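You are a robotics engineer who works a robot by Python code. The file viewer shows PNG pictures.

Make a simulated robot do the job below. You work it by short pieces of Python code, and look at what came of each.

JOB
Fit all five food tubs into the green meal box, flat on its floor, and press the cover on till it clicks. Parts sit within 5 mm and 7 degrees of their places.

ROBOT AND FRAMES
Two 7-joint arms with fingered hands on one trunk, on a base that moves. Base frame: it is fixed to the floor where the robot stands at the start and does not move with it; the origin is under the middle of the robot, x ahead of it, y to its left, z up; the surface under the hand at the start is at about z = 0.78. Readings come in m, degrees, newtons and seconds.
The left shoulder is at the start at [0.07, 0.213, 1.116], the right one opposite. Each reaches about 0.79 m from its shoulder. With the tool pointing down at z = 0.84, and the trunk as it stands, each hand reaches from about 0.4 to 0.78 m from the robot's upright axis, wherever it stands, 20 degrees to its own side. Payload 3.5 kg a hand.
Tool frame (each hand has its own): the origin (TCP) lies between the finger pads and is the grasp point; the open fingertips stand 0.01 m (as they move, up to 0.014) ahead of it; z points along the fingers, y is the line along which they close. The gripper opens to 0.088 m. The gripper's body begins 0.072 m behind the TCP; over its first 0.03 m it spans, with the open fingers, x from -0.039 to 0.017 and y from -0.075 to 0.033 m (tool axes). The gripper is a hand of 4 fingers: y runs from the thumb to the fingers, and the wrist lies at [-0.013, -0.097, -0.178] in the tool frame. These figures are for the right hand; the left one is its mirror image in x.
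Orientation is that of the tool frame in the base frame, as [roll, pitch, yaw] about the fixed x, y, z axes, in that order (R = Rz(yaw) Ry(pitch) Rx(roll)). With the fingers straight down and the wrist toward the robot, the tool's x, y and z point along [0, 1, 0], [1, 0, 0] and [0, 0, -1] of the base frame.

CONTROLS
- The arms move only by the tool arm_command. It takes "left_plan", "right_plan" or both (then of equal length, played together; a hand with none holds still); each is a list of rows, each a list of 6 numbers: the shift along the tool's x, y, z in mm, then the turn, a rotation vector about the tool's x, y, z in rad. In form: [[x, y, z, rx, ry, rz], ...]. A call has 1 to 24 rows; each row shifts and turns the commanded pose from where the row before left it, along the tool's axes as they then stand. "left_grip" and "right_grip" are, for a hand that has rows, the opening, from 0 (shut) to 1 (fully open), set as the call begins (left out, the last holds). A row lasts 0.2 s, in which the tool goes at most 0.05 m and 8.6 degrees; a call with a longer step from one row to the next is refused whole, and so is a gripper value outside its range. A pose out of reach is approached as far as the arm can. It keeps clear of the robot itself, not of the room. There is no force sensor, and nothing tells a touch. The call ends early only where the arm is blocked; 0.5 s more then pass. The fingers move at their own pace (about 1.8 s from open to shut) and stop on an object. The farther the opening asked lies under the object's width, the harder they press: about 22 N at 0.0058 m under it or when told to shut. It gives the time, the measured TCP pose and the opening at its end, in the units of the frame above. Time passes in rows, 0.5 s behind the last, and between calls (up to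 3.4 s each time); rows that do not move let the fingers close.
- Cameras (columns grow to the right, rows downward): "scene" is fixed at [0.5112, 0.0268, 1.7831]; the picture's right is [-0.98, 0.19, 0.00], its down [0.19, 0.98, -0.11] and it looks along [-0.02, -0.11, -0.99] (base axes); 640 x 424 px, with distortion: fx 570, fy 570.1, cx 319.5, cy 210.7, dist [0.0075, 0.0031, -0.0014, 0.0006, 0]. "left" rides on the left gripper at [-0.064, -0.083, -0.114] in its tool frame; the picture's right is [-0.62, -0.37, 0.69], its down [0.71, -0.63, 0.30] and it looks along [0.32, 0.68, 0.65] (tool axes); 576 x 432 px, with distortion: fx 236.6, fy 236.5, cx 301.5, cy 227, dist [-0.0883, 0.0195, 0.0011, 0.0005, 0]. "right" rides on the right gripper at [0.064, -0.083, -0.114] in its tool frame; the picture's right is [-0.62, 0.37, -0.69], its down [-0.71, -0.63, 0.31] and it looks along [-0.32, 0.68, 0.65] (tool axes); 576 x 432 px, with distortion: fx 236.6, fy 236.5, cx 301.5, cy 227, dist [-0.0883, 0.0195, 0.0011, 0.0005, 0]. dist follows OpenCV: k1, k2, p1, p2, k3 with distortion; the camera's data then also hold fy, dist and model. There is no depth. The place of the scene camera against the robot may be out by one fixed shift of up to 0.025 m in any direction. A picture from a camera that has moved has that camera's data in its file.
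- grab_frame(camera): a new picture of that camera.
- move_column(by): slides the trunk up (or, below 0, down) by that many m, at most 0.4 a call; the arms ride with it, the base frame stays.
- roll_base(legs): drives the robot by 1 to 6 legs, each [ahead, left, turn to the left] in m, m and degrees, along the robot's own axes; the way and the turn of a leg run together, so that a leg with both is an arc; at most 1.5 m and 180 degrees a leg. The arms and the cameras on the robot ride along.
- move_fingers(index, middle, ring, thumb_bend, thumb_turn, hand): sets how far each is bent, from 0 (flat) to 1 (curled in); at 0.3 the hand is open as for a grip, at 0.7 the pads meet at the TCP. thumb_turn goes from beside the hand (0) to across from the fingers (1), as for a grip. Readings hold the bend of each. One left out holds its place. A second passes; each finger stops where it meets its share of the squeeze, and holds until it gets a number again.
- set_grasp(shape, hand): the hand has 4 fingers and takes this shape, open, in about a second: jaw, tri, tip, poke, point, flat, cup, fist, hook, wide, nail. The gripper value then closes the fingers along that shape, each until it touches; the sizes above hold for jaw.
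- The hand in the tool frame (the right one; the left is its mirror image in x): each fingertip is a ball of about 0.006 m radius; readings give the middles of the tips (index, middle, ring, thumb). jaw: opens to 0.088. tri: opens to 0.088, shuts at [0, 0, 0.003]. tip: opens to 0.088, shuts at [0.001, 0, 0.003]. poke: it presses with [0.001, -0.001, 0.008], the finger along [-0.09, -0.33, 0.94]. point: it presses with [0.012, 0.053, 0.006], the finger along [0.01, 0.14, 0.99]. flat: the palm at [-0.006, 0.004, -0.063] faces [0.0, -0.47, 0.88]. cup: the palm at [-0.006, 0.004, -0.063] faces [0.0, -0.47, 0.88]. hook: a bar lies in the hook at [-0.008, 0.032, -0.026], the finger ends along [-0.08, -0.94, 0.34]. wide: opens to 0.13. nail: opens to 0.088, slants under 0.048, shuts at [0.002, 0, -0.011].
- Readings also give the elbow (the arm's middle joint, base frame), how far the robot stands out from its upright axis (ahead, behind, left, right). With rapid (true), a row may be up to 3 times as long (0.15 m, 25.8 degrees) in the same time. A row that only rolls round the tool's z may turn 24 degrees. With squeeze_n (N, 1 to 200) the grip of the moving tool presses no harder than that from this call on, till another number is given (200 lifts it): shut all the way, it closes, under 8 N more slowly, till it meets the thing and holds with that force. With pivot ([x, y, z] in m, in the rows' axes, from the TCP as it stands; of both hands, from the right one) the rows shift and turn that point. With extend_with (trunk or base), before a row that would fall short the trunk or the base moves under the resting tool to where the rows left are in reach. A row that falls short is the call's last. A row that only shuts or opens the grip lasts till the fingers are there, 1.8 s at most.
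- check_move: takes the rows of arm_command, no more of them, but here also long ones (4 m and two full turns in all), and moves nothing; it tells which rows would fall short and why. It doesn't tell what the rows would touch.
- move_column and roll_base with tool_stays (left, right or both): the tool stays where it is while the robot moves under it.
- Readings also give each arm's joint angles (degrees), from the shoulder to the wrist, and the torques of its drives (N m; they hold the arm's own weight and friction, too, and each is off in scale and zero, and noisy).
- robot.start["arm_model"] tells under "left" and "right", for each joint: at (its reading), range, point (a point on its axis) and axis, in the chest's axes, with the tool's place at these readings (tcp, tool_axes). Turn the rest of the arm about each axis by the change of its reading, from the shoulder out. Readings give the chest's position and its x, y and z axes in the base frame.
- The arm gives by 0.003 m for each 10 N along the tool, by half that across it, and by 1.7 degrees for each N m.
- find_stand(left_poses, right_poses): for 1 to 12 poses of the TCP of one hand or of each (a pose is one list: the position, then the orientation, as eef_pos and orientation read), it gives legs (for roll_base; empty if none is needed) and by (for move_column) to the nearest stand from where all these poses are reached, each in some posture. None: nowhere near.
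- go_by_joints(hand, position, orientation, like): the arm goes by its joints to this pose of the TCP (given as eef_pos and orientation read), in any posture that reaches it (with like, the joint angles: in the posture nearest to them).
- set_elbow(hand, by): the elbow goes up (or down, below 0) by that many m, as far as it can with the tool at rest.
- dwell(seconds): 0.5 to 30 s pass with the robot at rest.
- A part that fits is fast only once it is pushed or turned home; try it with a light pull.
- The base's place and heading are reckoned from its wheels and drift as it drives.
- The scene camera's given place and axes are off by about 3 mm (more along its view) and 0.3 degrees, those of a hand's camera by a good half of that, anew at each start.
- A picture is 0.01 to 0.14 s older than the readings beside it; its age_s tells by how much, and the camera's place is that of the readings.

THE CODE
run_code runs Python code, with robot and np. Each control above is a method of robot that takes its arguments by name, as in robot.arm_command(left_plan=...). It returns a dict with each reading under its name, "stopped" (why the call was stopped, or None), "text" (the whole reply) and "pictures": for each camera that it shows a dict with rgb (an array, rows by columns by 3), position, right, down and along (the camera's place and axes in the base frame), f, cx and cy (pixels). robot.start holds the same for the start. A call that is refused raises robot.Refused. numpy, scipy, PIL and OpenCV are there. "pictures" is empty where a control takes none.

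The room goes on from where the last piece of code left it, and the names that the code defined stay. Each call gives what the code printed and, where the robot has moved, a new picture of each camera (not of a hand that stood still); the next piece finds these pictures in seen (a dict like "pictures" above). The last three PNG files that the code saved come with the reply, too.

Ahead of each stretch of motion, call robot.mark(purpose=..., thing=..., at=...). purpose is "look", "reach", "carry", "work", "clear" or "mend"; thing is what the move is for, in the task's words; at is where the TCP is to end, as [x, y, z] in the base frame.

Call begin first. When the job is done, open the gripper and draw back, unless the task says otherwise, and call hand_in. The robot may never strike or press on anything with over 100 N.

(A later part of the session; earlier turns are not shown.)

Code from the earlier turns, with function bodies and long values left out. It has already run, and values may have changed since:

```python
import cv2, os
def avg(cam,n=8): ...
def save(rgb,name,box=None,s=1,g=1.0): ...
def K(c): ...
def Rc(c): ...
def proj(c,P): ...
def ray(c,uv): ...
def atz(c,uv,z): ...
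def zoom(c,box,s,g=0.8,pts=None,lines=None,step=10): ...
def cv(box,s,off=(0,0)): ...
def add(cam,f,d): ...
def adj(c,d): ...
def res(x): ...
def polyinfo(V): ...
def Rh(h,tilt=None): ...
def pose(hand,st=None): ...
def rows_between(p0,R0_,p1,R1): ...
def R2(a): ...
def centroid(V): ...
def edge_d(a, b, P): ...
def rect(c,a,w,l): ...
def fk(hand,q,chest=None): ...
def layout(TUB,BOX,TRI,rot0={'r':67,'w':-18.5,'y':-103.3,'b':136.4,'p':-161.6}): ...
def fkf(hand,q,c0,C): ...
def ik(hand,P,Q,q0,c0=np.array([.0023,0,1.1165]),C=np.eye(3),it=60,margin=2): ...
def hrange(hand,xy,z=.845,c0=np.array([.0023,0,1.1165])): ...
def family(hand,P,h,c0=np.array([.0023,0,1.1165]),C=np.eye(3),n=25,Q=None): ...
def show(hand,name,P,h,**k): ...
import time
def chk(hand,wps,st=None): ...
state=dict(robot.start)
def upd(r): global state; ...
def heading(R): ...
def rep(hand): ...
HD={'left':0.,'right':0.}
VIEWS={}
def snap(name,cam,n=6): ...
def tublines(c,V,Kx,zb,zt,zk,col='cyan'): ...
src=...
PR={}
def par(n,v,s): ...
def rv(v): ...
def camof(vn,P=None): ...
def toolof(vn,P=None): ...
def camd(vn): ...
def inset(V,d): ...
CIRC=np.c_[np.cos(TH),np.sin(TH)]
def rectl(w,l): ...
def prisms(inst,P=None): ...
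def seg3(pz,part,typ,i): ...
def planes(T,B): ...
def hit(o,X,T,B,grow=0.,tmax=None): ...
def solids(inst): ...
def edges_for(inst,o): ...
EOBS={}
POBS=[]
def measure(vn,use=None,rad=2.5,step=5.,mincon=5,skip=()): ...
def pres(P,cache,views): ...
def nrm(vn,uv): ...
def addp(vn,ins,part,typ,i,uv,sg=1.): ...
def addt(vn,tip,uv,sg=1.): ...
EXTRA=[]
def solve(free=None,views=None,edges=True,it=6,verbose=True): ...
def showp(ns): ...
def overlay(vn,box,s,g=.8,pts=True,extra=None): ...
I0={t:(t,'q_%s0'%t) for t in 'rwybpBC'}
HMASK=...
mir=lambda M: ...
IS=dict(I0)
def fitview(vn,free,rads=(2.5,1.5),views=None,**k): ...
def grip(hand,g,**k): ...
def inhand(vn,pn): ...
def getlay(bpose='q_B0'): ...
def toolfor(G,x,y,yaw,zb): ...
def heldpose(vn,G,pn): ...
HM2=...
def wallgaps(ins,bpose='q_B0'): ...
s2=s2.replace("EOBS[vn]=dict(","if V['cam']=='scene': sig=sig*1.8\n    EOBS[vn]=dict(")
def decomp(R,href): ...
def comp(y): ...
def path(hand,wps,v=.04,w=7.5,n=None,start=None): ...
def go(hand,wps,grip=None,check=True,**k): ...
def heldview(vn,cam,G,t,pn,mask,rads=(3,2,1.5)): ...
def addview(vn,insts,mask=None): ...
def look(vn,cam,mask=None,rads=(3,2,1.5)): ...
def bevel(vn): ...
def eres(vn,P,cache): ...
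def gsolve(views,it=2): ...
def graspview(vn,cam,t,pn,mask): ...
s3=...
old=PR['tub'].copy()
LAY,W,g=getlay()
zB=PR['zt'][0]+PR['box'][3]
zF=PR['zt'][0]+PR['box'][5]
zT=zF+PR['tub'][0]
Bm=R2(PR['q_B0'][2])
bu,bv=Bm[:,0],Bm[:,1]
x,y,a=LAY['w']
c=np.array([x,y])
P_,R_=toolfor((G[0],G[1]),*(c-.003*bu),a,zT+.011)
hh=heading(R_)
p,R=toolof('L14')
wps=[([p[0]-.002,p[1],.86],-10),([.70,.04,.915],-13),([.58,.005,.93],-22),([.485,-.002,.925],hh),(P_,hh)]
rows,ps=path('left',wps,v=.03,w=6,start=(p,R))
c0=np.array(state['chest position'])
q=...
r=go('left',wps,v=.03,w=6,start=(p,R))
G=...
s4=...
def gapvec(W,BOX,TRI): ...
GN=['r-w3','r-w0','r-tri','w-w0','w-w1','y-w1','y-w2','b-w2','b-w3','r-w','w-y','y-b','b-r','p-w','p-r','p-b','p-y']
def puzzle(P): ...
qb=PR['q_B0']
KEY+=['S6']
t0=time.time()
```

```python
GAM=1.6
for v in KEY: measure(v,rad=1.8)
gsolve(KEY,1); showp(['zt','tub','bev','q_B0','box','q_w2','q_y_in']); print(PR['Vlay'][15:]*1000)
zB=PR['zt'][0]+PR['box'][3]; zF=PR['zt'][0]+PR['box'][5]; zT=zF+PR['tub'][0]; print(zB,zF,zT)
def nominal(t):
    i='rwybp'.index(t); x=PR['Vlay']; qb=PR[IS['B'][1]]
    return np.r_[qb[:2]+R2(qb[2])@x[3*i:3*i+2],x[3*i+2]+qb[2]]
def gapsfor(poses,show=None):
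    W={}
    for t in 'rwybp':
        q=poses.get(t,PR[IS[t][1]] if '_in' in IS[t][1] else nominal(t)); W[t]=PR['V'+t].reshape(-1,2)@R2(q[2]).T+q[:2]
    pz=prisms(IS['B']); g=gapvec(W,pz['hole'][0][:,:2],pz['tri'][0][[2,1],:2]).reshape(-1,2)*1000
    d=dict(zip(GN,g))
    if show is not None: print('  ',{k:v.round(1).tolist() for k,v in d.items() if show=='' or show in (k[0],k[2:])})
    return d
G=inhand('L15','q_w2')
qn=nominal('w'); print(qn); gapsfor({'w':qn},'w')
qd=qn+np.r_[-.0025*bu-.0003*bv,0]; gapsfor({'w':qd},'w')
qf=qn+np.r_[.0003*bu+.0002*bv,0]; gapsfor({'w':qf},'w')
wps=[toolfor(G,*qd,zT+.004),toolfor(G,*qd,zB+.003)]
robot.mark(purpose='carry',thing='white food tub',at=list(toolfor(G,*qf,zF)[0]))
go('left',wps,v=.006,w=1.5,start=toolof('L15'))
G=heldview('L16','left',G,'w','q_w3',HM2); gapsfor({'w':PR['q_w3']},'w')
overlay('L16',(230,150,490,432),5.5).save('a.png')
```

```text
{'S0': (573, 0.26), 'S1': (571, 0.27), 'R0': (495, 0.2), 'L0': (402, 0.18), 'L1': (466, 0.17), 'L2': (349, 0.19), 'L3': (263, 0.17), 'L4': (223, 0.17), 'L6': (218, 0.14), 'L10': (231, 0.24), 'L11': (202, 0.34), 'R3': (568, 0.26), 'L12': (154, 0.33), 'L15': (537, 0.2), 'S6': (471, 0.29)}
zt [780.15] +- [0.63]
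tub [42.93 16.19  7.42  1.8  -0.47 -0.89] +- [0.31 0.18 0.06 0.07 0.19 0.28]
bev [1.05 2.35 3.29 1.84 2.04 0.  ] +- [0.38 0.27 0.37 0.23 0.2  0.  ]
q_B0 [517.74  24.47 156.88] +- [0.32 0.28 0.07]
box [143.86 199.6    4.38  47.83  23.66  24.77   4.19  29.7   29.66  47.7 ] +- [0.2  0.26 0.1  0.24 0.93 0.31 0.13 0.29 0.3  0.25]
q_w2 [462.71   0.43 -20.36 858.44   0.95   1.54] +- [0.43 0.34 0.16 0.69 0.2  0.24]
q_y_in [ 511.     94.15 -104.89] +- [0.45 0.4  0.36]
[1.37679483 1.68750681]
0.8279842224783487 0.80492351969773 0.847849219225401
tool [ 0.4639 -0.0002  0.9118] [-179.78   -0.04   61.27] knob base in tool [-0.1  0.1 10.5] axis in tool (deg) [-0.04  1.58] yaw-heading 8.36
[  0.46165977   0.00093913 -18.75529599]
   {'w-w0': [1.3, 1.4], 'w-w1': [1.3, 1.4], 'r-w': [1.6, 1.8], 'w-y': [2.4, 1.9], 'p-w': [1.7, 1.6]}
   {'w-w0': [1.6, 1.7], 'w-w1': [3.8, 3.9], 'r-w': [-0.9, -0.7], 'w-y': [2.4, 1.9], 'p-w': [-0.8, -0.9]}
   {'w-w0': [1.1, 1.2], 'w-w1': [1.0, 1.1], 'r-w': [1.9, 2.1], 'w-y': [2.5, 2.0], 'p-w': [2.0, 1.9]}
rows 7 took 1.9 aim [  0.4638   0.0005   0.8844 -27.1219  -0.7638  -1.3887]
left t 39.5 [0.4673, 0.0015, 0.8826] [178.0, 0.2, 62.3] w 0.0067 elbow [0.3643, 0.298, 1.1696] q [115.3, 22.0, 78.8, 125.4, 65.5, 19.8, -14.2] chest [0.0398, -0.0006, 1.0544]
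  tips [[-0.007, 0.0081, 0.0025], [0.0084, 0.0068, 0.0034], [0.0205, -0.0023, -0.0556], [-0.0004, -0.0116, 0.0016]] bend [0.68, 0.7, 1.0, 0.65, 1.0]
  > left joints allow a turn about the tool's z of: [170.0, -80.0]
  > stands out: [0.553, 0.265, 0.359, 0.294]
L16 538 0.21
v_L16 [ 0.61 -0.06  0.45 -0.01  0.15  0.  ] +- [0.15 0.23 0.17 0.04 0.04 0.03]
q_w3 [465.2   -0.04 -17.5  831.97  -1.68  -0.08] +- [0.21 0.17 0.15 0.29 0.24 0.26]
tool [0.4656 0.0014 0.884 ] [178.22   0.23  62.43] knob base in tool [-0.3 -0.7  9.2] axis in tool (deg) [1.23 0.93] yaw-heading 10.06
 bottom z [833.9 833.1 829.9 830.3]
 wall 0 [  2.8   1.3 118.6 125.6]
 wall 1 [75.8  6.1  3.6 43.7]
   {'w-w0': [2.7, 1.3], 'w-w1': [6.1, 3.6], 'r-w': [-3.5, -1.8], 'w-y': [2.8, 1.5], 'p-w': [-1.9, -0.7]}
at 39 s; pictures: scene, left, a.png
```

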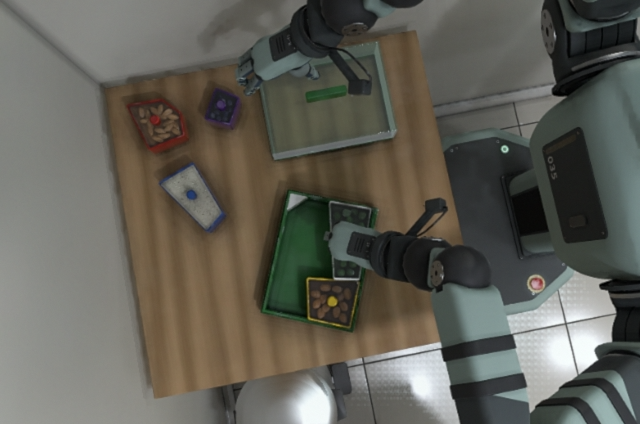

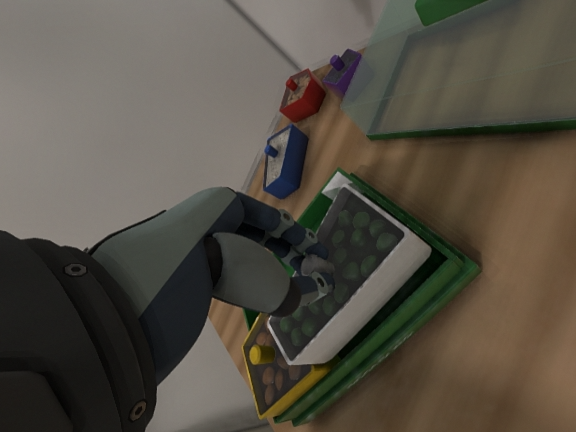

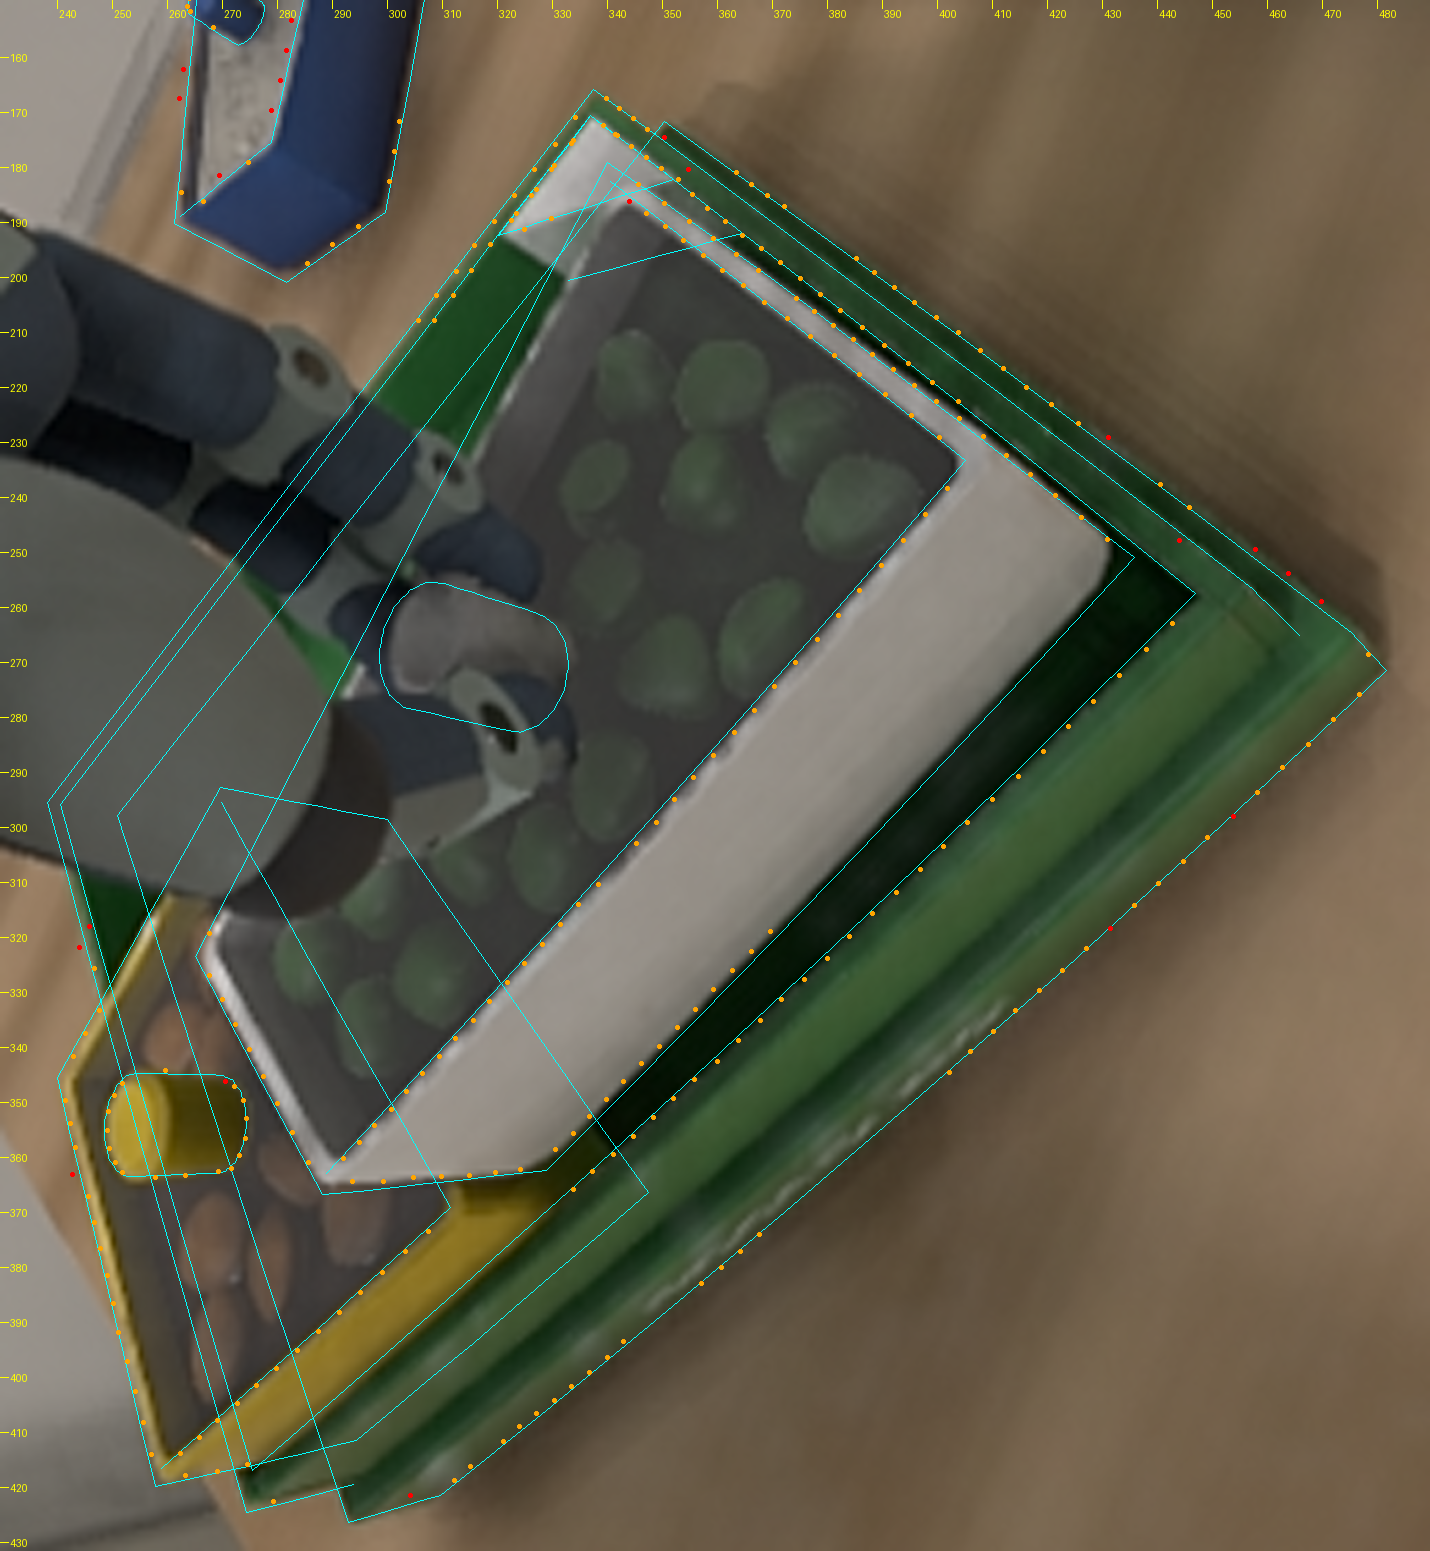

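```python
qd2=qn+np.r_[-.0018*bu-.0003*bv,-0.2]
wps=[toolfor(G,*qd2,zB-.003),toolfor(G,*(qn+np.r_[-.0002*bv,0]),zF+.004)]
go('left',wps,v=.006,w=1.5,start=toolof('L16'))
G=heldview('L17','left',G,'w','q_w4',HM2); gapsfor({'w':PR['q_w4']},'w')
overlay('L17',(230,150,490,432),5.5).save('a.png')
```

```text
rows 6 took 1.3 aim [  0.4623   0.001    0.861  -28.8448   0.6246  -1.4092]
left t 40.8 [0.4621, -0.0003, 0.8605] [179.1, -1.0, 61.4] w 0.0067 elbow [0.3729, 0.2857, 1.1643] q [113.4, 20.0, 76.4, 125.2, 64.8, 22.4, -14.7] chest [0.0398, -0.0006, 1.0544]
  tips [[-0.0069, 0.008, 0.0044], [0.0084, 0.0068, 0.0034], [0.0205, -0.0023, -0.0556], [-0.0004, -0.0116, 0.0016]] bend [0.67, 0.7, 1.0, 0.65, 1.0]
  > left joints allow a turn about the tool's z of: [160.0, -70.0]
  > stands out: [0.553, 0.265, 0.352, 0.294]
L17 502 0.18
v_L17 [-0.18 -0.72  2.14  0.05  0.1  -0.03] +- [0.14 0.22 0.17 0.04 0.04 0.03]
q_w4 [461.19   1.09 -17.39 807.84   2.68  -0.15] +- [0.54 0.19 0.27 0.39 0.32 0.45]
tool [ 0.4611 -0.0001  0.8618] [179.2   -1.04  61.42] knob base in tool [-1.   0.2 11.1] axis in tool (deg) [-1.37  1.94] yaw-heading 11.2
 bottom z [804.8 805.8 811.  810.7]
 wall 0 [  2.4   0.8 118.  125. ]
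 wall 1 [71.8  2.1 -0.6 39.4]
   {'w-w0': [2.3, 0.7], 'w-w1': [2.1, -0.6], 'r-w': [0.5, 2.3], 'w-y': [2.8, 1.4], 'p-w': [2.3, 3.6]}
at 41 s; pictures: scene, left, a.png
```

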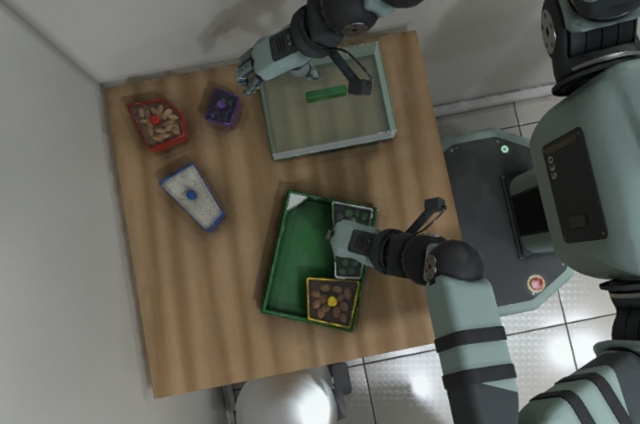

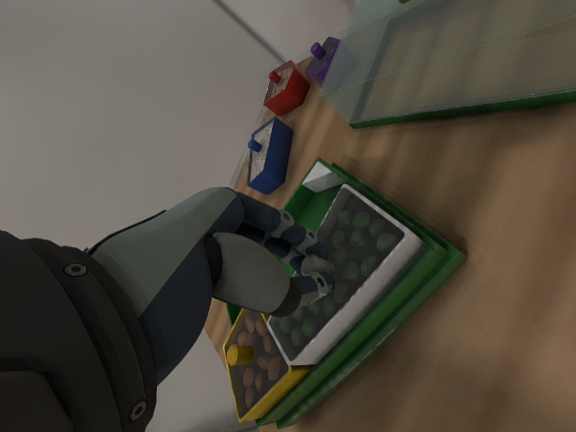

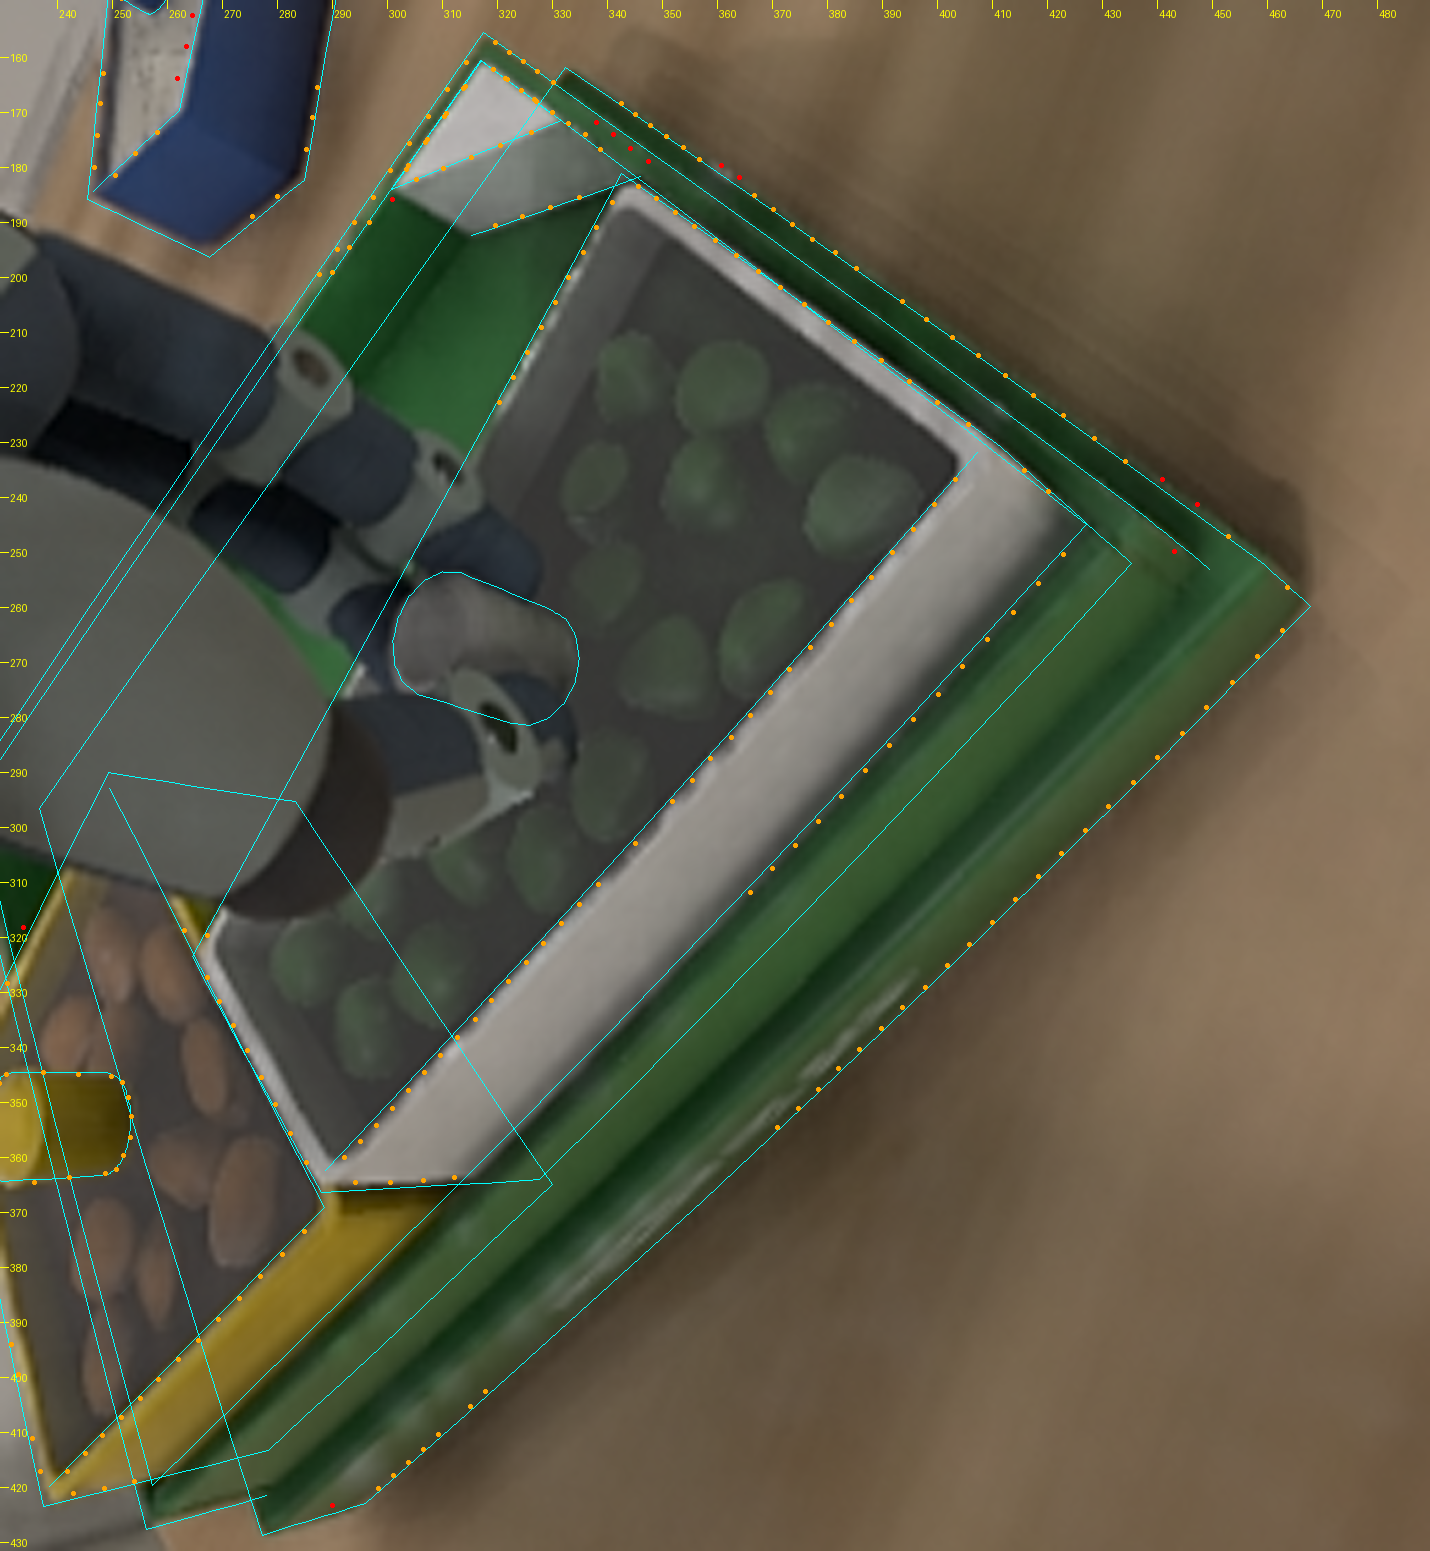

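```python
def armmask(vn):
    c=camd(vn); M=[]
    for hand in('left','right'):
        if VIEWS[vn]['cam']==hand: continue
        p,R=pose(hand); pts=fk(hand,state[hand+'_joint angles'])[2]; sx=1 if hand=='right' else -1
        T=lambda x,y,z:p+R@np.array([x*sx,y,z])
        caps=[(pts[1],pts[3],.058),(pts[3],pts[4],.055),(pts[4],pts[5],.045),(pts[5],pts[6],.045),(pts[6],T(-.012,-.055,-.12),.04),(T(-.012,-.055,-.12),T(-.01,.0,-.07),.033),
              (T(-.012,-.06,-.13),T(.064,-.083,-.114),.016),(T(.064,-.083,-.114),T(.07,-.095,-.125),.024)]
        tips=np.array(state[hand+'_fingertips'])
        for i,t_ in enumerate(tips): caps.append((p+R@t_,p+R@np.array([t_[0],(max(t_[1],.02)+.003 if i<3 else min(t_[1],-.025)),-.05]),.011 if i<3 else .014))
        for a,b,r_ in caps:
            X=np.linspace(a,b,2); q=(X-c['position'])@Rc(c).T
            if (q[:,2]<.06).any() or (np.hypot(q[:,0],q[:,1])/q[:,2]>2).any(): continue
            uv=proj(c,X); P_=np.concatenate([u+CIRC*(r_*c['f']/d+2) for u,d in zip(uv,q[:,2])])
            M.append(cv2.convexHull(P_.astype(np.float32))[:,0].round().tolist())
    return M
s5=src[src.index('def edges_for'):src.index('EOBS={}')].replace("if f[i] or inst[0]=='B':","if f[i] or inst[0]=='B' or (N[i]@o-d[i])>-0.1*np.linalg.norm(o-T[i]):")
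exec(s5)
def sceneview(vn):
    snap(vn,'scene'); addview(vn,IS.values()); VIEWS[vn]['mask']=armmask(vn)
def heldfit(vn,sn,pn,rads=(3,2,1.5)):
    for rad in rads:
        measure(vn,rad=rad); measure(sn,rad=min(rad,1.8),use=[pn[2]]); solve(free=['v_'+vn,pn],views=[vn,sn],it=2,verbose=False)
    print(len(EOBS[vn]['sig']),len(EOBS.get(sn,{'sig':[]})['sig'])); showp(['v_'+vn,pn]); G2=inhand(vn,pn); wallgaps((pn[2],pn)); return G2
def masklines(vn): return [(np.array(m+m[:1]),'yellow') for m in VIEWS[vn]['mask']]
sceneview('S7')
G16=inhand('L16','q_w3'); heldpose('L17',G16,'q_w4')
G=heldfit('L17','S7','q_w4',rads=(2,1.5)); gapsfor({'w':PR['q_w4']},'w')
overlay('L17',(230,150,490,432),5.5).save('a.png'); overlay('S7',(250,180,400,340),8,extra=masklines('S7')).save('b.png')
```

```text
tool [0.4656 0.0014 0.884 ] [178.22   0.23  62.43] knob base in tool [-0.3 -0.7  9.2] axis in tool (deg) [1.23 0.93] yaw-heading 10.06
489 32
v_L17 [-0.18 -0.83  2.09  0.06  0.1  -0.02] +- [0.14 0.21 0.16 0.04 0.04 0.03]
q_w4 [461.33   0.6  -18.08 808.74   0.94  -0.29] +- [0.33 0.29 0.17 0.43 0.45 0.41]
tool [ 0.4611 -0.0001  0.8618] [179.2   -1.06  61.43] knob base in tool [-0.2 -0.2 10.1] axis in tool (deg) [0.1  0.99] yaw-heading 10.5
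 bottom z [807.7 807.8 809.9 809.9]
 wall 0 [  1.4   0.7 118.  124.5]
 wall 1 [71.5  1.8  0.4 40.6]
   {'w-w0': [1.4, 0.6], 'w-w1': [1.8, 0.4], 'r-w': [1.1, 2.1], 'w-y': [3.0, 2.1], 'p-w': [2.0, 2.6]}
at 41 s; pictures: a.png, b.png
```

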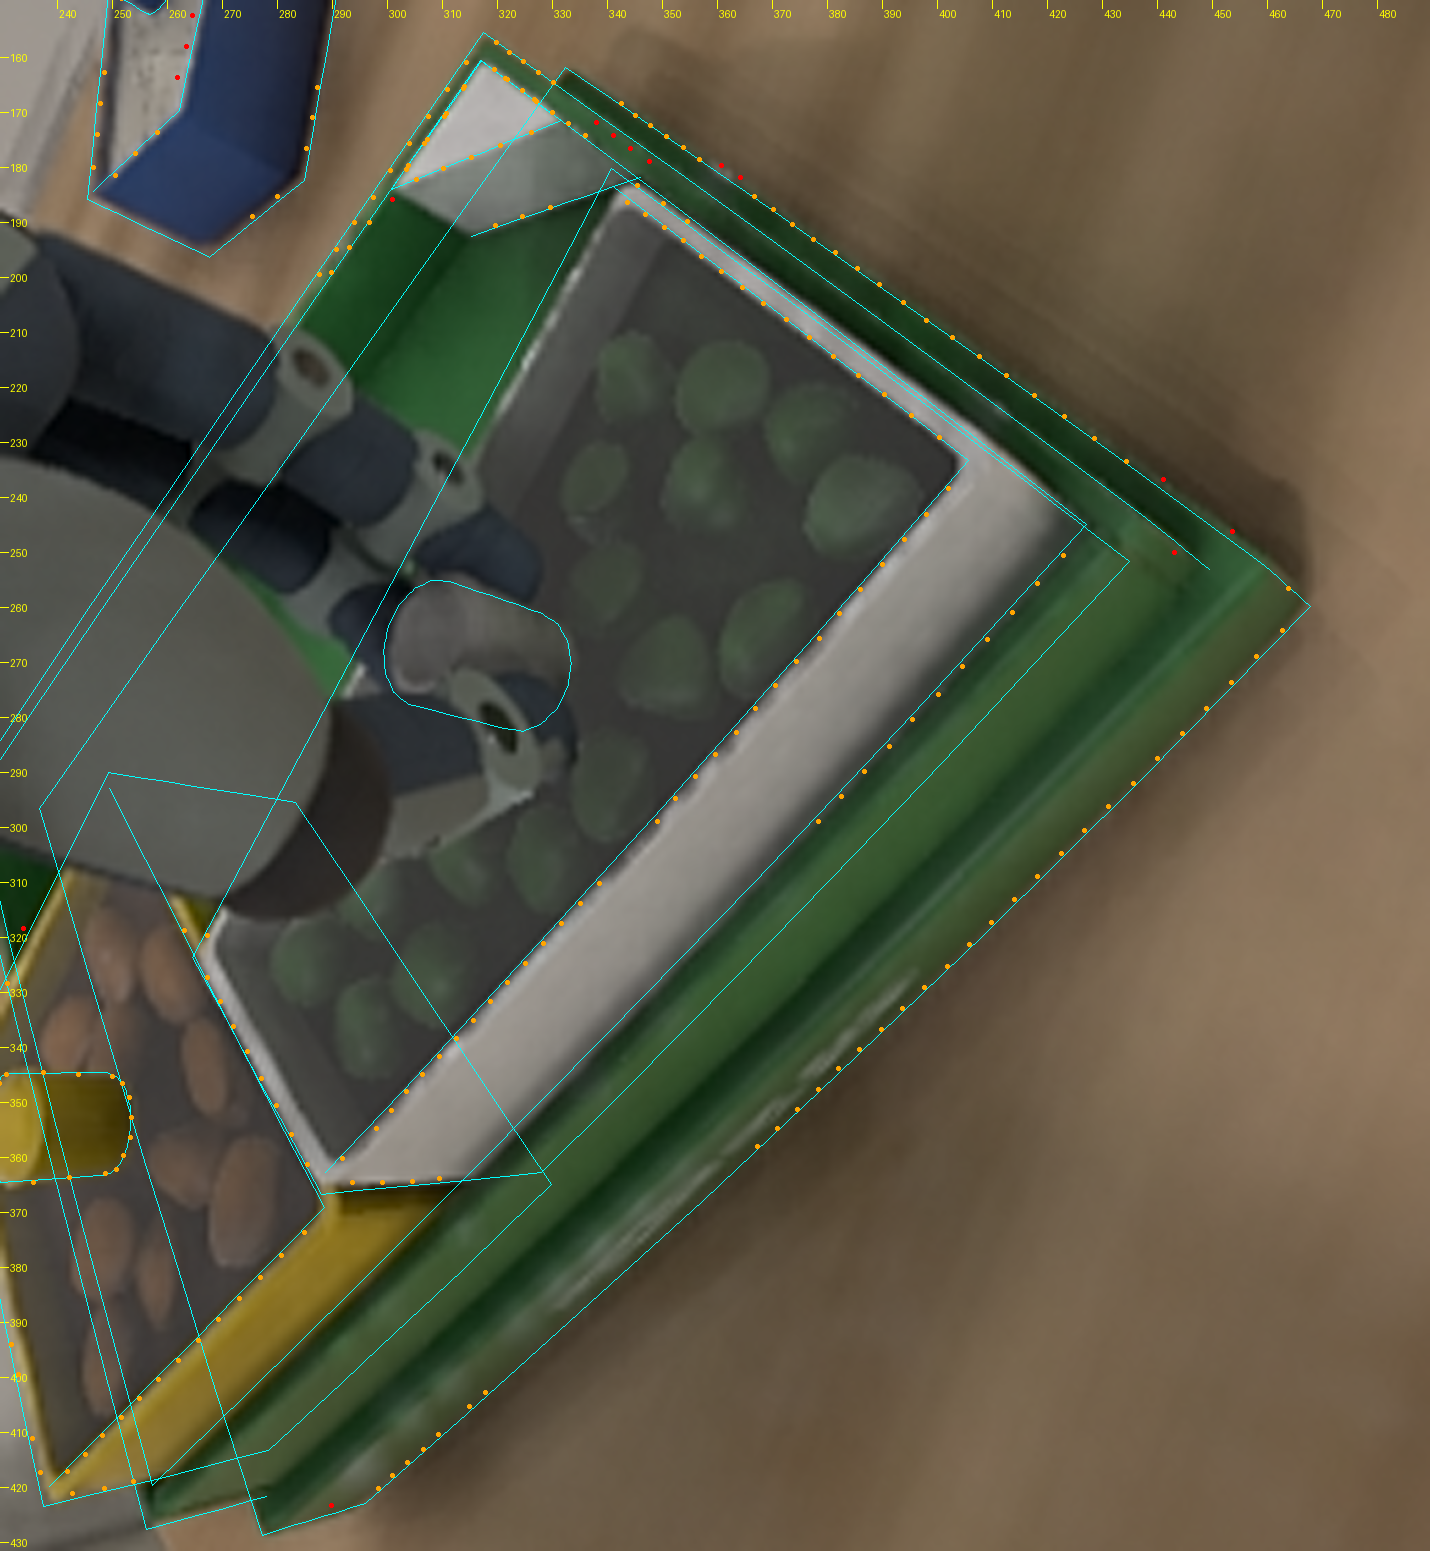

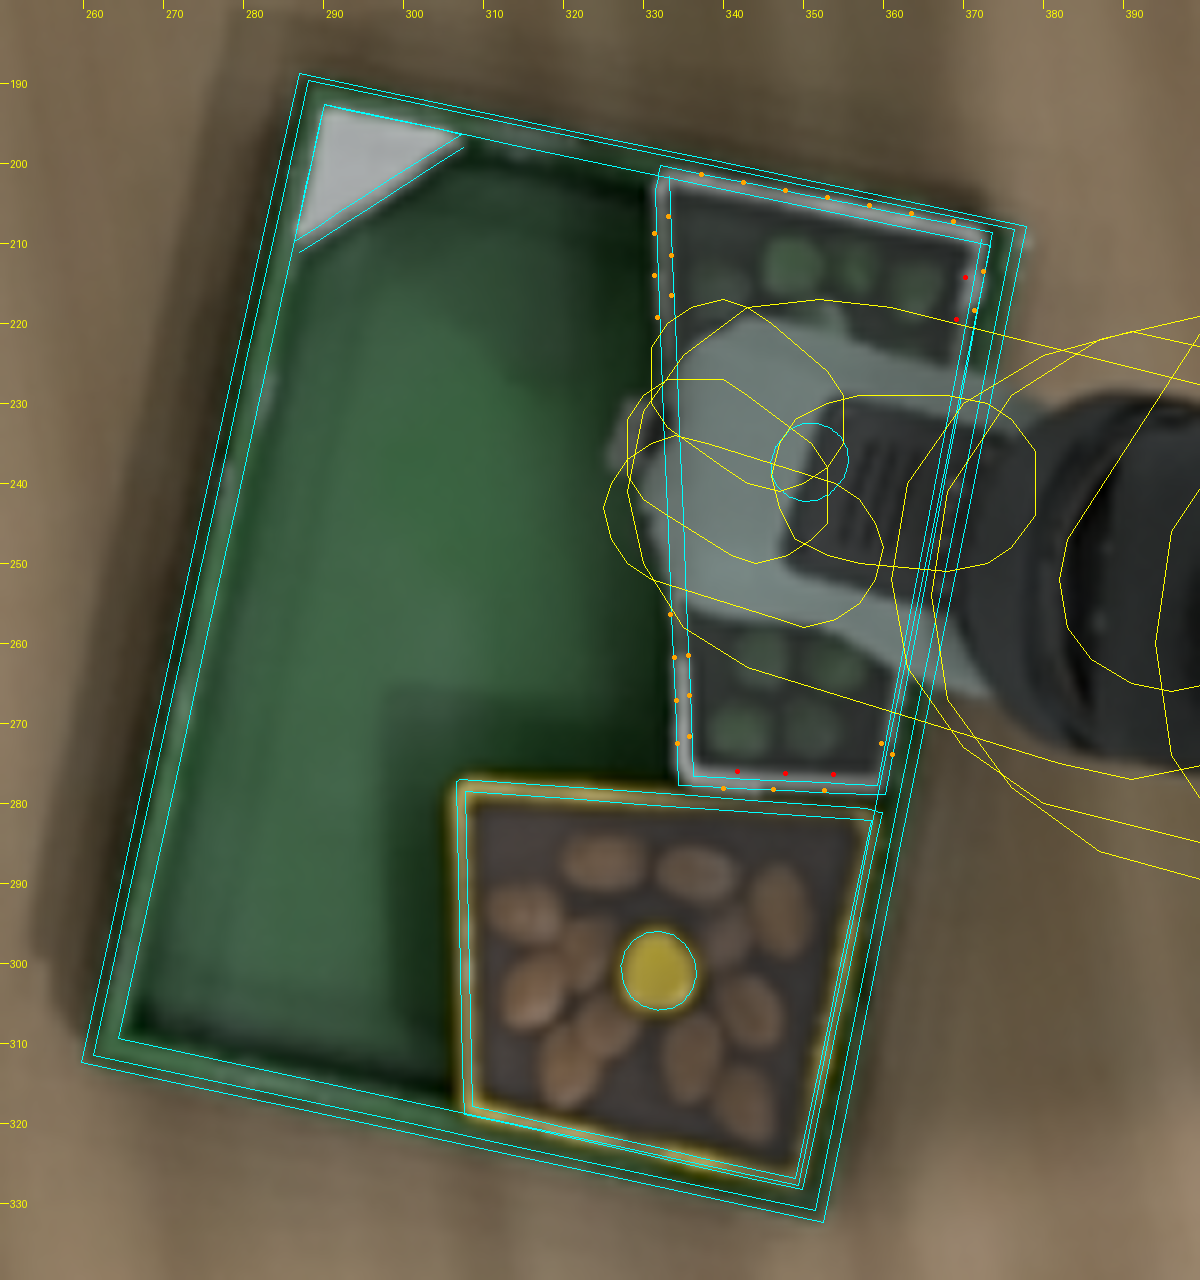

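```python
q=PR['q_w4']; wp=toolfor(G,q[0],q[1],-18.7,zF-.0005)
robot.mark(purpose='carry',thing='white food tub',at=list(wp[0]))
go('left',[wp],n=2,start=toolof('L17'))
robot.mark(purpose='clear',thing='white food tub',at=list(wp[0]))
grip('left',.36)
par('q_w_in',[q[0],q[1],-18.6],[.01,.01,10]); IS['w']=('w','q_w_in')
snap('L18','left'); addview('L18',IS.values(),HMASK); sceneview('S8')
for rad in(3,2,1.5):
    measure('L18',rad=rad); measure('S8',rad=1.6,use='wy'); solve(free=['v_L18','q_w_in','q_y_in'],views=['L18','S8'],it=2,verbose=False)
showp(['v_L18','q_w_in','q_y_in']); gapsfor({},''); print(toolof('L18')[0])
overlay('L18',(220,150,490,432),5.3).save('a.png')
```

```text
rows 2 took 0.7 aim [  0.4614   0.0007   0.8575 -29.1922  -0.406   -0.9078]
left t 41.5 [0.4621, 0.0017, 0.8577] [178.9, -0.6, 60.7] w 0.0059 elbow [0.3701, 0.293, 1.1586] q [112.6, 21.1, 76.1, 125.4, 63.4, 23.1, -16.4] chest [0.0393, -0.0005, 1.0545]
  tips [[-0.0069, 0.008, 0.0044], [0.0084, 0.0068, 0.0034], [0.0205, -0.0023, -0.0556], [0.0015, -0.0109, 0.0026]] bend [0.67, 0.69, 1.0, 0.65, 1.0]
  > left joints allow a turn about the tool's z of: [160.0, -80.0]
  > stands out: [0.553, 0.265, 0.357, 0.294]
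left t 43.2 [0.4624, 0.0024, 0.8562] [179.0, -0.5, 60.9] w 0.0358 elbow [0.3701, 0.293, 1.1586] q [112.5, 21.0, 76.0, 125.3, 63.5, 23.1, -16.4] chest [0.0394, -0.0005, 1.0544]
  tips [[-0.0073, 0.0218, 0.0028], [0.008, 0.0221, 0.0031], [0.0209, -0.0054, -0.0476], [-0.0005, -0.0251, 0.0016]] bend [0.55, 0.56, 0.95, 0.52, 1.0]
v_L18 [ 0.9  -0.2   0.73  0.17  0.17 -0.03] +- [0.19 0.21 0.17 0.04 0.04 0.03]
q_w_in [461.18   0.93 -18.81] +- [0.16 0.14 0.12]
q_y_in [ 511.12   94.36 -104.55] +- [0.2  0.2  0.24]
   {'r-w3': [1.4, 1.3], 'r-w0': [1.4, 1.4], 'r-tri': [1.4, 1.4], 'w-w0': [1.1, 1.2], 'w-w1': [0.8, 1.0], 'y-w1': [0.3, 0.3], 'y-w2': [1.0, 1.1], 'b-w2': [1.5, 1.3], 'b-w3': [1.4, 1.2], 'r-w': [2.1, 2.3], 'w-y': [2.5, 2.3], 'y-b': [2.7, 2.6], 'b-r': [1.6, 1.8], 'p-w': [2.2, 2.0], 'p-r': [1.7, 1.7], 'p-b': [1.7, 1.6], 'p-y': [2.2, 2.3]}
[0.46129227 0.00170986 0.85734027]
at 43 s; pictures: scene, left, a.png
```

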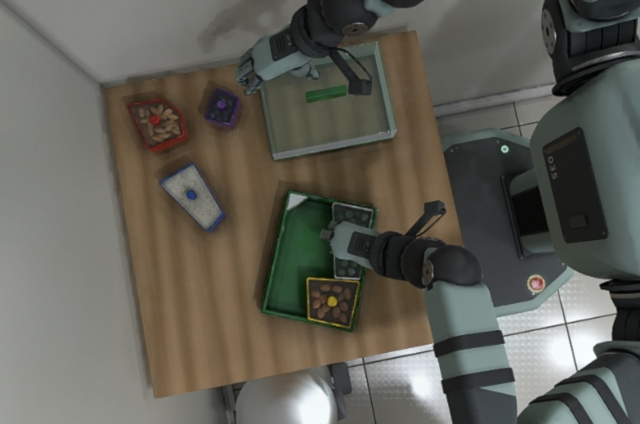

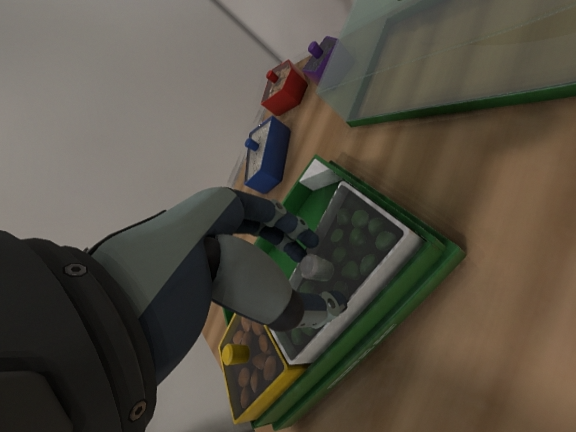

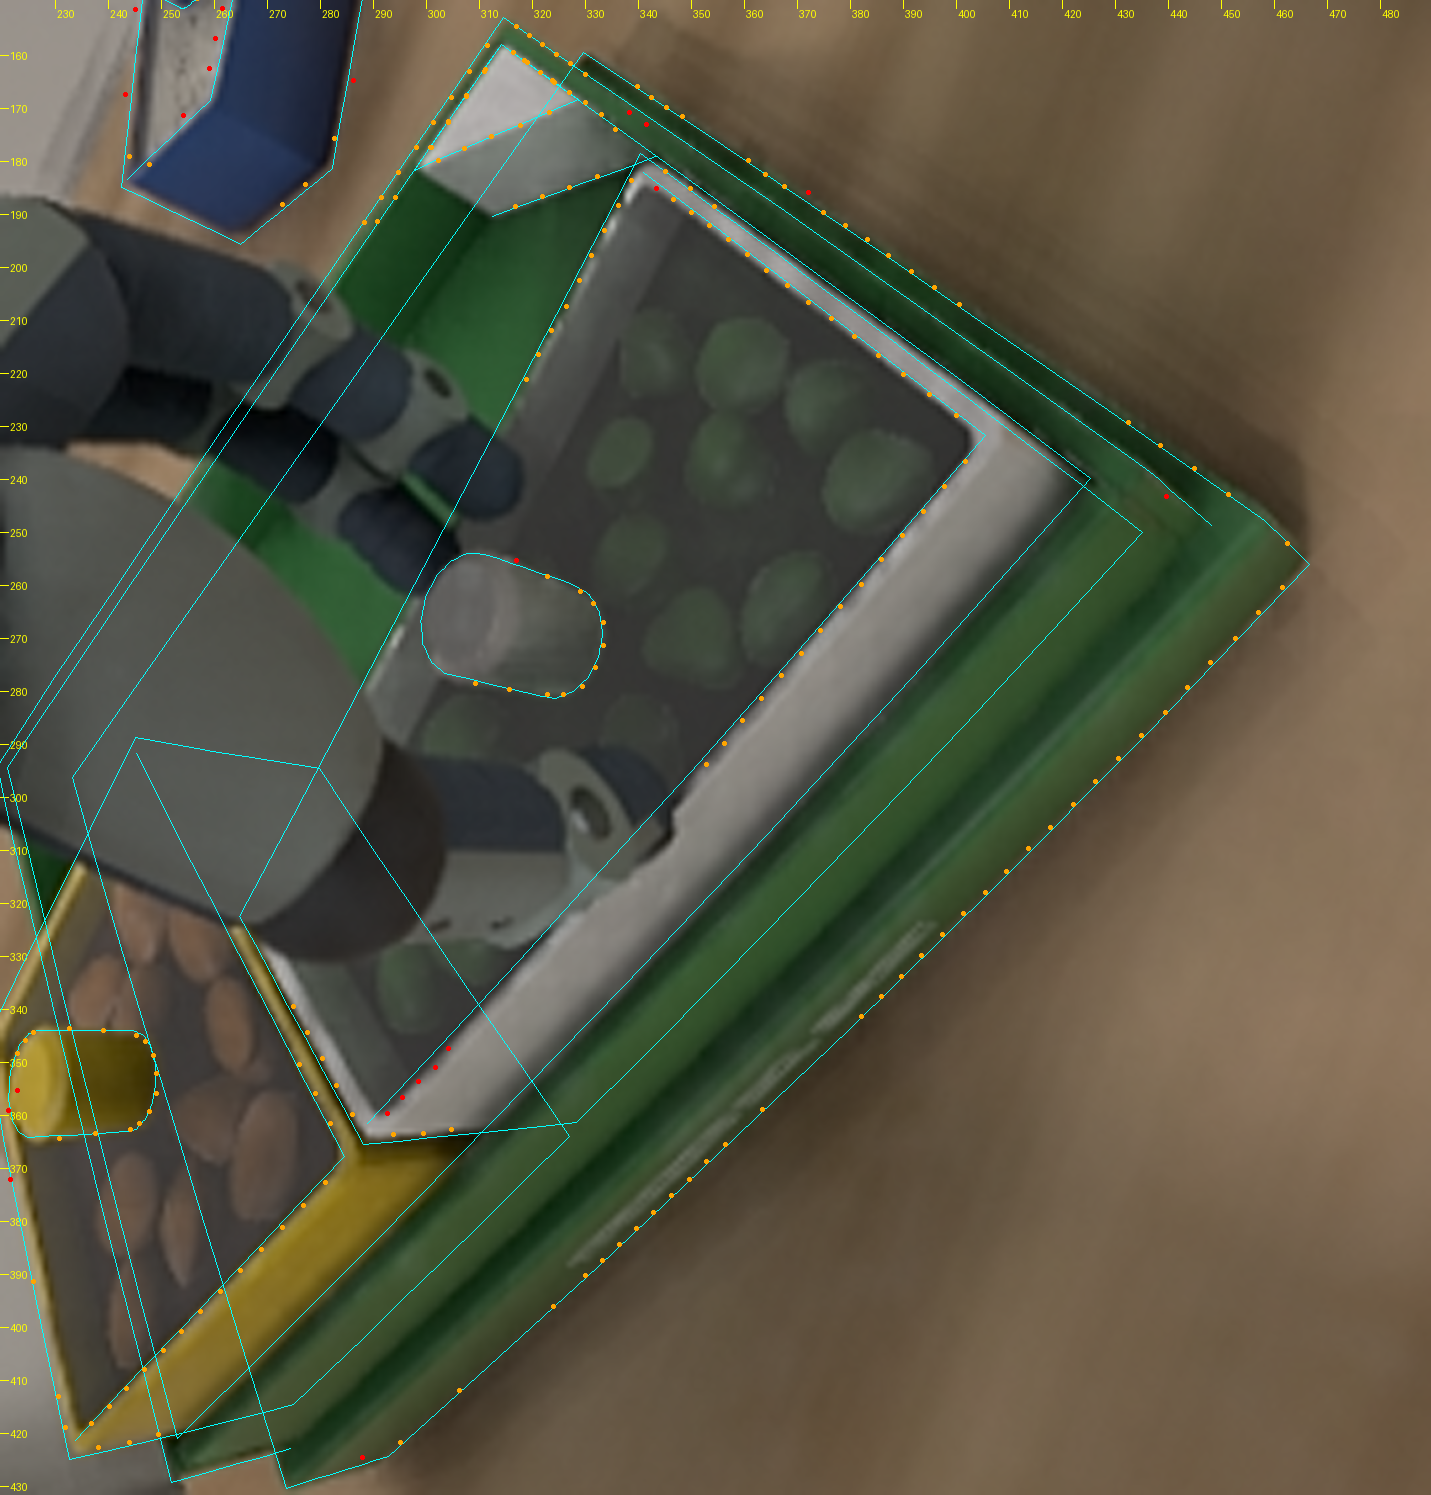

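```python
def go2(L,Rr,lg=None,rg=None,n=None,**k):
    sl,sr=k.pop('sl',None),k.pop('sr',None)
    if n is None: n=max(len(path('left',L,start=sl,**k)[0]),len(path('right',Rr,start=sr,**k)[0]))
    rl,pl=path('left',L,n=n,start=sl,**k); rr,pr=path('right',Rr,n=n,start=sr,**k)
    t=robot.check_move(left_plan=rl,right_plan=rr)['text']
    if not t.startswith('every row is in reach'): print('NOT MOVED',t); return None
    a=dict(left_plan=rl,right_plan=rr)
    if lg is not None: a['left_grip']=lg
    if rg is not None: a['right_grip']=rg
    t0=state['time']; r=upd(robot.arm_command(**a)); HD['left']=pl[-1][3]; HD['right']=pr[-1][3]
    print('rows',n,'took',round(state['time']-t0,1)); rep('left'); rep('right'); print(state['stands out']); return r
def sim(hand,wps,**k):
    rows,ps=path(hand,wps,**k); q=np.array(state[hand+'_joint angles']); c0=np.array(state['chest position'])
    for y_ in ps:
        q,ok=ik(hand,y_[:3],comp(y_),q,c0,margin=0); P=fk(hand,q)[2]; print(y_[:4].round(3),ok,q.round(),P[3].round(2),P[4].round(2))
    return rows
p,R=toolof('L18'); kr=PR['q_r0'][:2]
Lw=[([p[0],p[1],p[2]+.03],R),([.47,.04,.925],-32),([.52,.23,.95],-45)]
Rw=[([.68,-.255,.92],-8),([*kr,.872],-10)]
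sim('right',Rw,v=.025); sim('left',Lw,v=.025,start=(p,R))
robot.mark(purpose='reach',thing='red food tub',at=[*kr,.872])
upd(robot.set_grasp(shape='tri',hand='right'))
r=go2(Lw,Rw,rg=.36,v=.025,sl=(p,R))
if r is not None:
    look('R4','right',rads=(4,2.5,1.5)); look('L19','left'); sceneview('S9')
    overlay('R4',(100,100,400,400),4.5).save('a.png'); overlay('L19',(290,100,576,400),4.5).save('b.png')
```

```text
[ 0.537 -0.237  0.98  -0.73 ] True [166.   6.  -3. 119.   2. -11.  -6.] [ 0.2  -0.24  1.33] [ 0.39 -0.25  1.21]
[ 0.56  -0.24   0.973 -2.126] True [162.   5.  -3. 114.   2. -11.  -5.] [ 0.22 -0.24  1.32] [ 0.41 -0.25  1.2 ]
[ 0.582 -0.243  0.965 -3.43 ] True [158.   5.  -2. 109.   3. -12.  -3.] [ 0.25 -0.24  1.31] [ 0.43 -0.25  1.19]
[ 0.604 -0.246  0.957 -4.633] True [153.   5.  -2. 104.   3. -12.  -2.] [ 0.27 -0.24  1.3 ] [ 0.45 -0.25  1.18]
[ 0.626 -0.248  0.947 -5.732] True [148.   5.  -2.  98.   4. -13.  -1.] [ 0.29 -0.24  1.29] [ 0.47 -0.25  1.17]
[ 0.648 -0.251  0.937 -6.721] True [144.   5.  -1.  92.   4. -14.  -1.] [ 0.3  -0.24  1.27] [ 0.49 -0.25  1.16]
[ 0.669 -0.254  0.926 -7.595] True [139.   5.  -1.  86.   4. -16.   0.] [ 0.32 -0.24  1.26] [ 0.51 -0.25  1.15]
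[ 0.69  -0.256  0.914 -8.353] True [134.   5.  -1.  80.   5. -17.   1.] [ 0.34 -0.24  1.24] [ 0.53 -0.25  1.13]
[ 0.71  -0.258  0.901 -9.009] True [129.   4.  -1.  73.   5. -19.   1.] [ 0.35 -0.24  1.22] [ 0.55 -0.25  1.12]
[ 0.729 -0.261  0.887 -9.56 ] True [124.   4.  -1.  65.   5. -21.   2.] [ 0.37 -0.24  1.19] [ 0.57 -0.25  1.1 ]
[ 0.743 -0.262  0.877 -9.88 ] True [120.   4.  -1.  59.   5. -23.   2.] [ 0.38 -0.24  1.17] [ 0.58 -0.25  1.09]
[  0.748  -0.263   0.872 -10.   ] True [118.   4.  -1.  57.   5. -24.   2.] [ 0.38 -0.24  1.17] [ 0.59 -0.25  1.08]
[  0.461   0.002   0.87  -29.094] True [114.  21.  77. 125.  64.  20. -16.] [0.37 0.29 1.17] [0.36 0.08 1.11]
[  0.462   0.003   0.894 -29.214] True [117.  22.  79. 125.  66.  16. -16.] [0.36 0.3  1.18] [0.36 0.08 1.14]
[  0.465   0.019   0.913 -30.415] True [119.  27.  81. 125.  65.  12. -20.] [0.35 0.32 1.18] [0.36 0.1  1.15]
[  0.47    0.04    0.925 -32.   ] True [120.  32.  81. 125.  64.   8. -26.] [0.34 0.35 1.18] [0.37 0.12 1.16]
[  0.476   0.063   0.932 -33.687] True [120.  38.  81. 125.  63.   6. -33.] [0.33 0.37 1.18] [0.37 0.15 1.17]
[  0.482   0.087   0.937 -35.359] True [120.  43.  81. 125.  62.   3. -39.] [0.31 0.39 1.17] [0.38 0.18 1.17]
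[  0.488   0.111   0.941 -37.013] True [121.  48.  81. 124.  62.  -0. -46.] [0.3  0.41 1.16] [0.38 0.21 1.18]
[  0.494   0.134   0.945 -38.648] True [121.  52.  81. 122.  61.  -3. -53.] [0.29 0.43 1.16] [0.39 0.23 1.18]
[  0.5     0.158   0.947 -40.264] True [121.  56.  80. 119.  61.  -6. -60.] [0.27 0.44 1.15] [0.39 0.26 1.18]
[  0.507   0.182   0.949 -41.861] True [121.  59.  79. 117.  61.  -9. -67.] [0.26 0.45 1.14] [0.4  0.28 1.18]
[  0.513   0.206   0.95  -43.439] True [121.  61.  78. 113.  62. -13. -74.] [0.25 0.46 1.14] [0.41 0.3  1.18]
[  0.518   0.223   0.95  -44.534] True [121.  62.  78. 110.  62. -15. -78.] [0.25 0.46 1.13] [0.41 0.32 1.18]
[  0.52   0.23   0.95 -45.  ] True [121.  63.  78. 109.  62. -16. -80.] [0.25 0.46 1.13] [0.42 0.33 1.18]
rows 13 took 3.7
left t 47.8 [0.5213, 0.231, 0.9458] [179.8, 0.2, 45.0] w 0.0312 elbow [0.2418, 0.4641, 1.133] q [122.4, 63.5, 76.1, 109.8, 61.0, -15.6, -80.3] chest [0.0403, 0.0009, 1.055]
  tips [[-0.0071, 0.022, 0.0026], [0.0071, 0.0219, 0.0038], [0.0209, -0.0066, -0.0471], [0.0005, -0.0238, 0.0035]] bend [0.56, 0.56, 0.95, 0.57, 1.0]
right t 47.8 [0.7484, -0.2634, 0.874] [179.9, 0.3, 80.2] w 0.0324 elbow [0.3766, -0.2361, 1.1726] q [119.1, 4.3, -0.8, 58.4, 5.1, -23.3, 1.5] chest [0.0403, 0.0009, 1.055]
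  tips [[0.0071, 0.0213, 0.003], [-0.0075, 0.0217, 0.0032], [-0.021, -0.006, -0.0472], [0.0001, -0.0235, 0.0019]] bend [0.56, 0.56, 0.95, 0.55, 1.0]
[0.763, 0.265, 0.535, 0.304]
R4 160 0.29
v_R4 [ 0.14 -0.08 -0.36  0.13 -0.06 -0.1 ] +- [0.34 0.31 0.26 0.1  0.1  0.06]
L19 415 0.3
v_L19 [-0.48 -0.59  1.34  0.12  0.12  0.  ] +- [0.25 0.21 0.35 0.04 0.05 0.03]
at 48 s; pictures: scene, right, left, a.png, b.png
```

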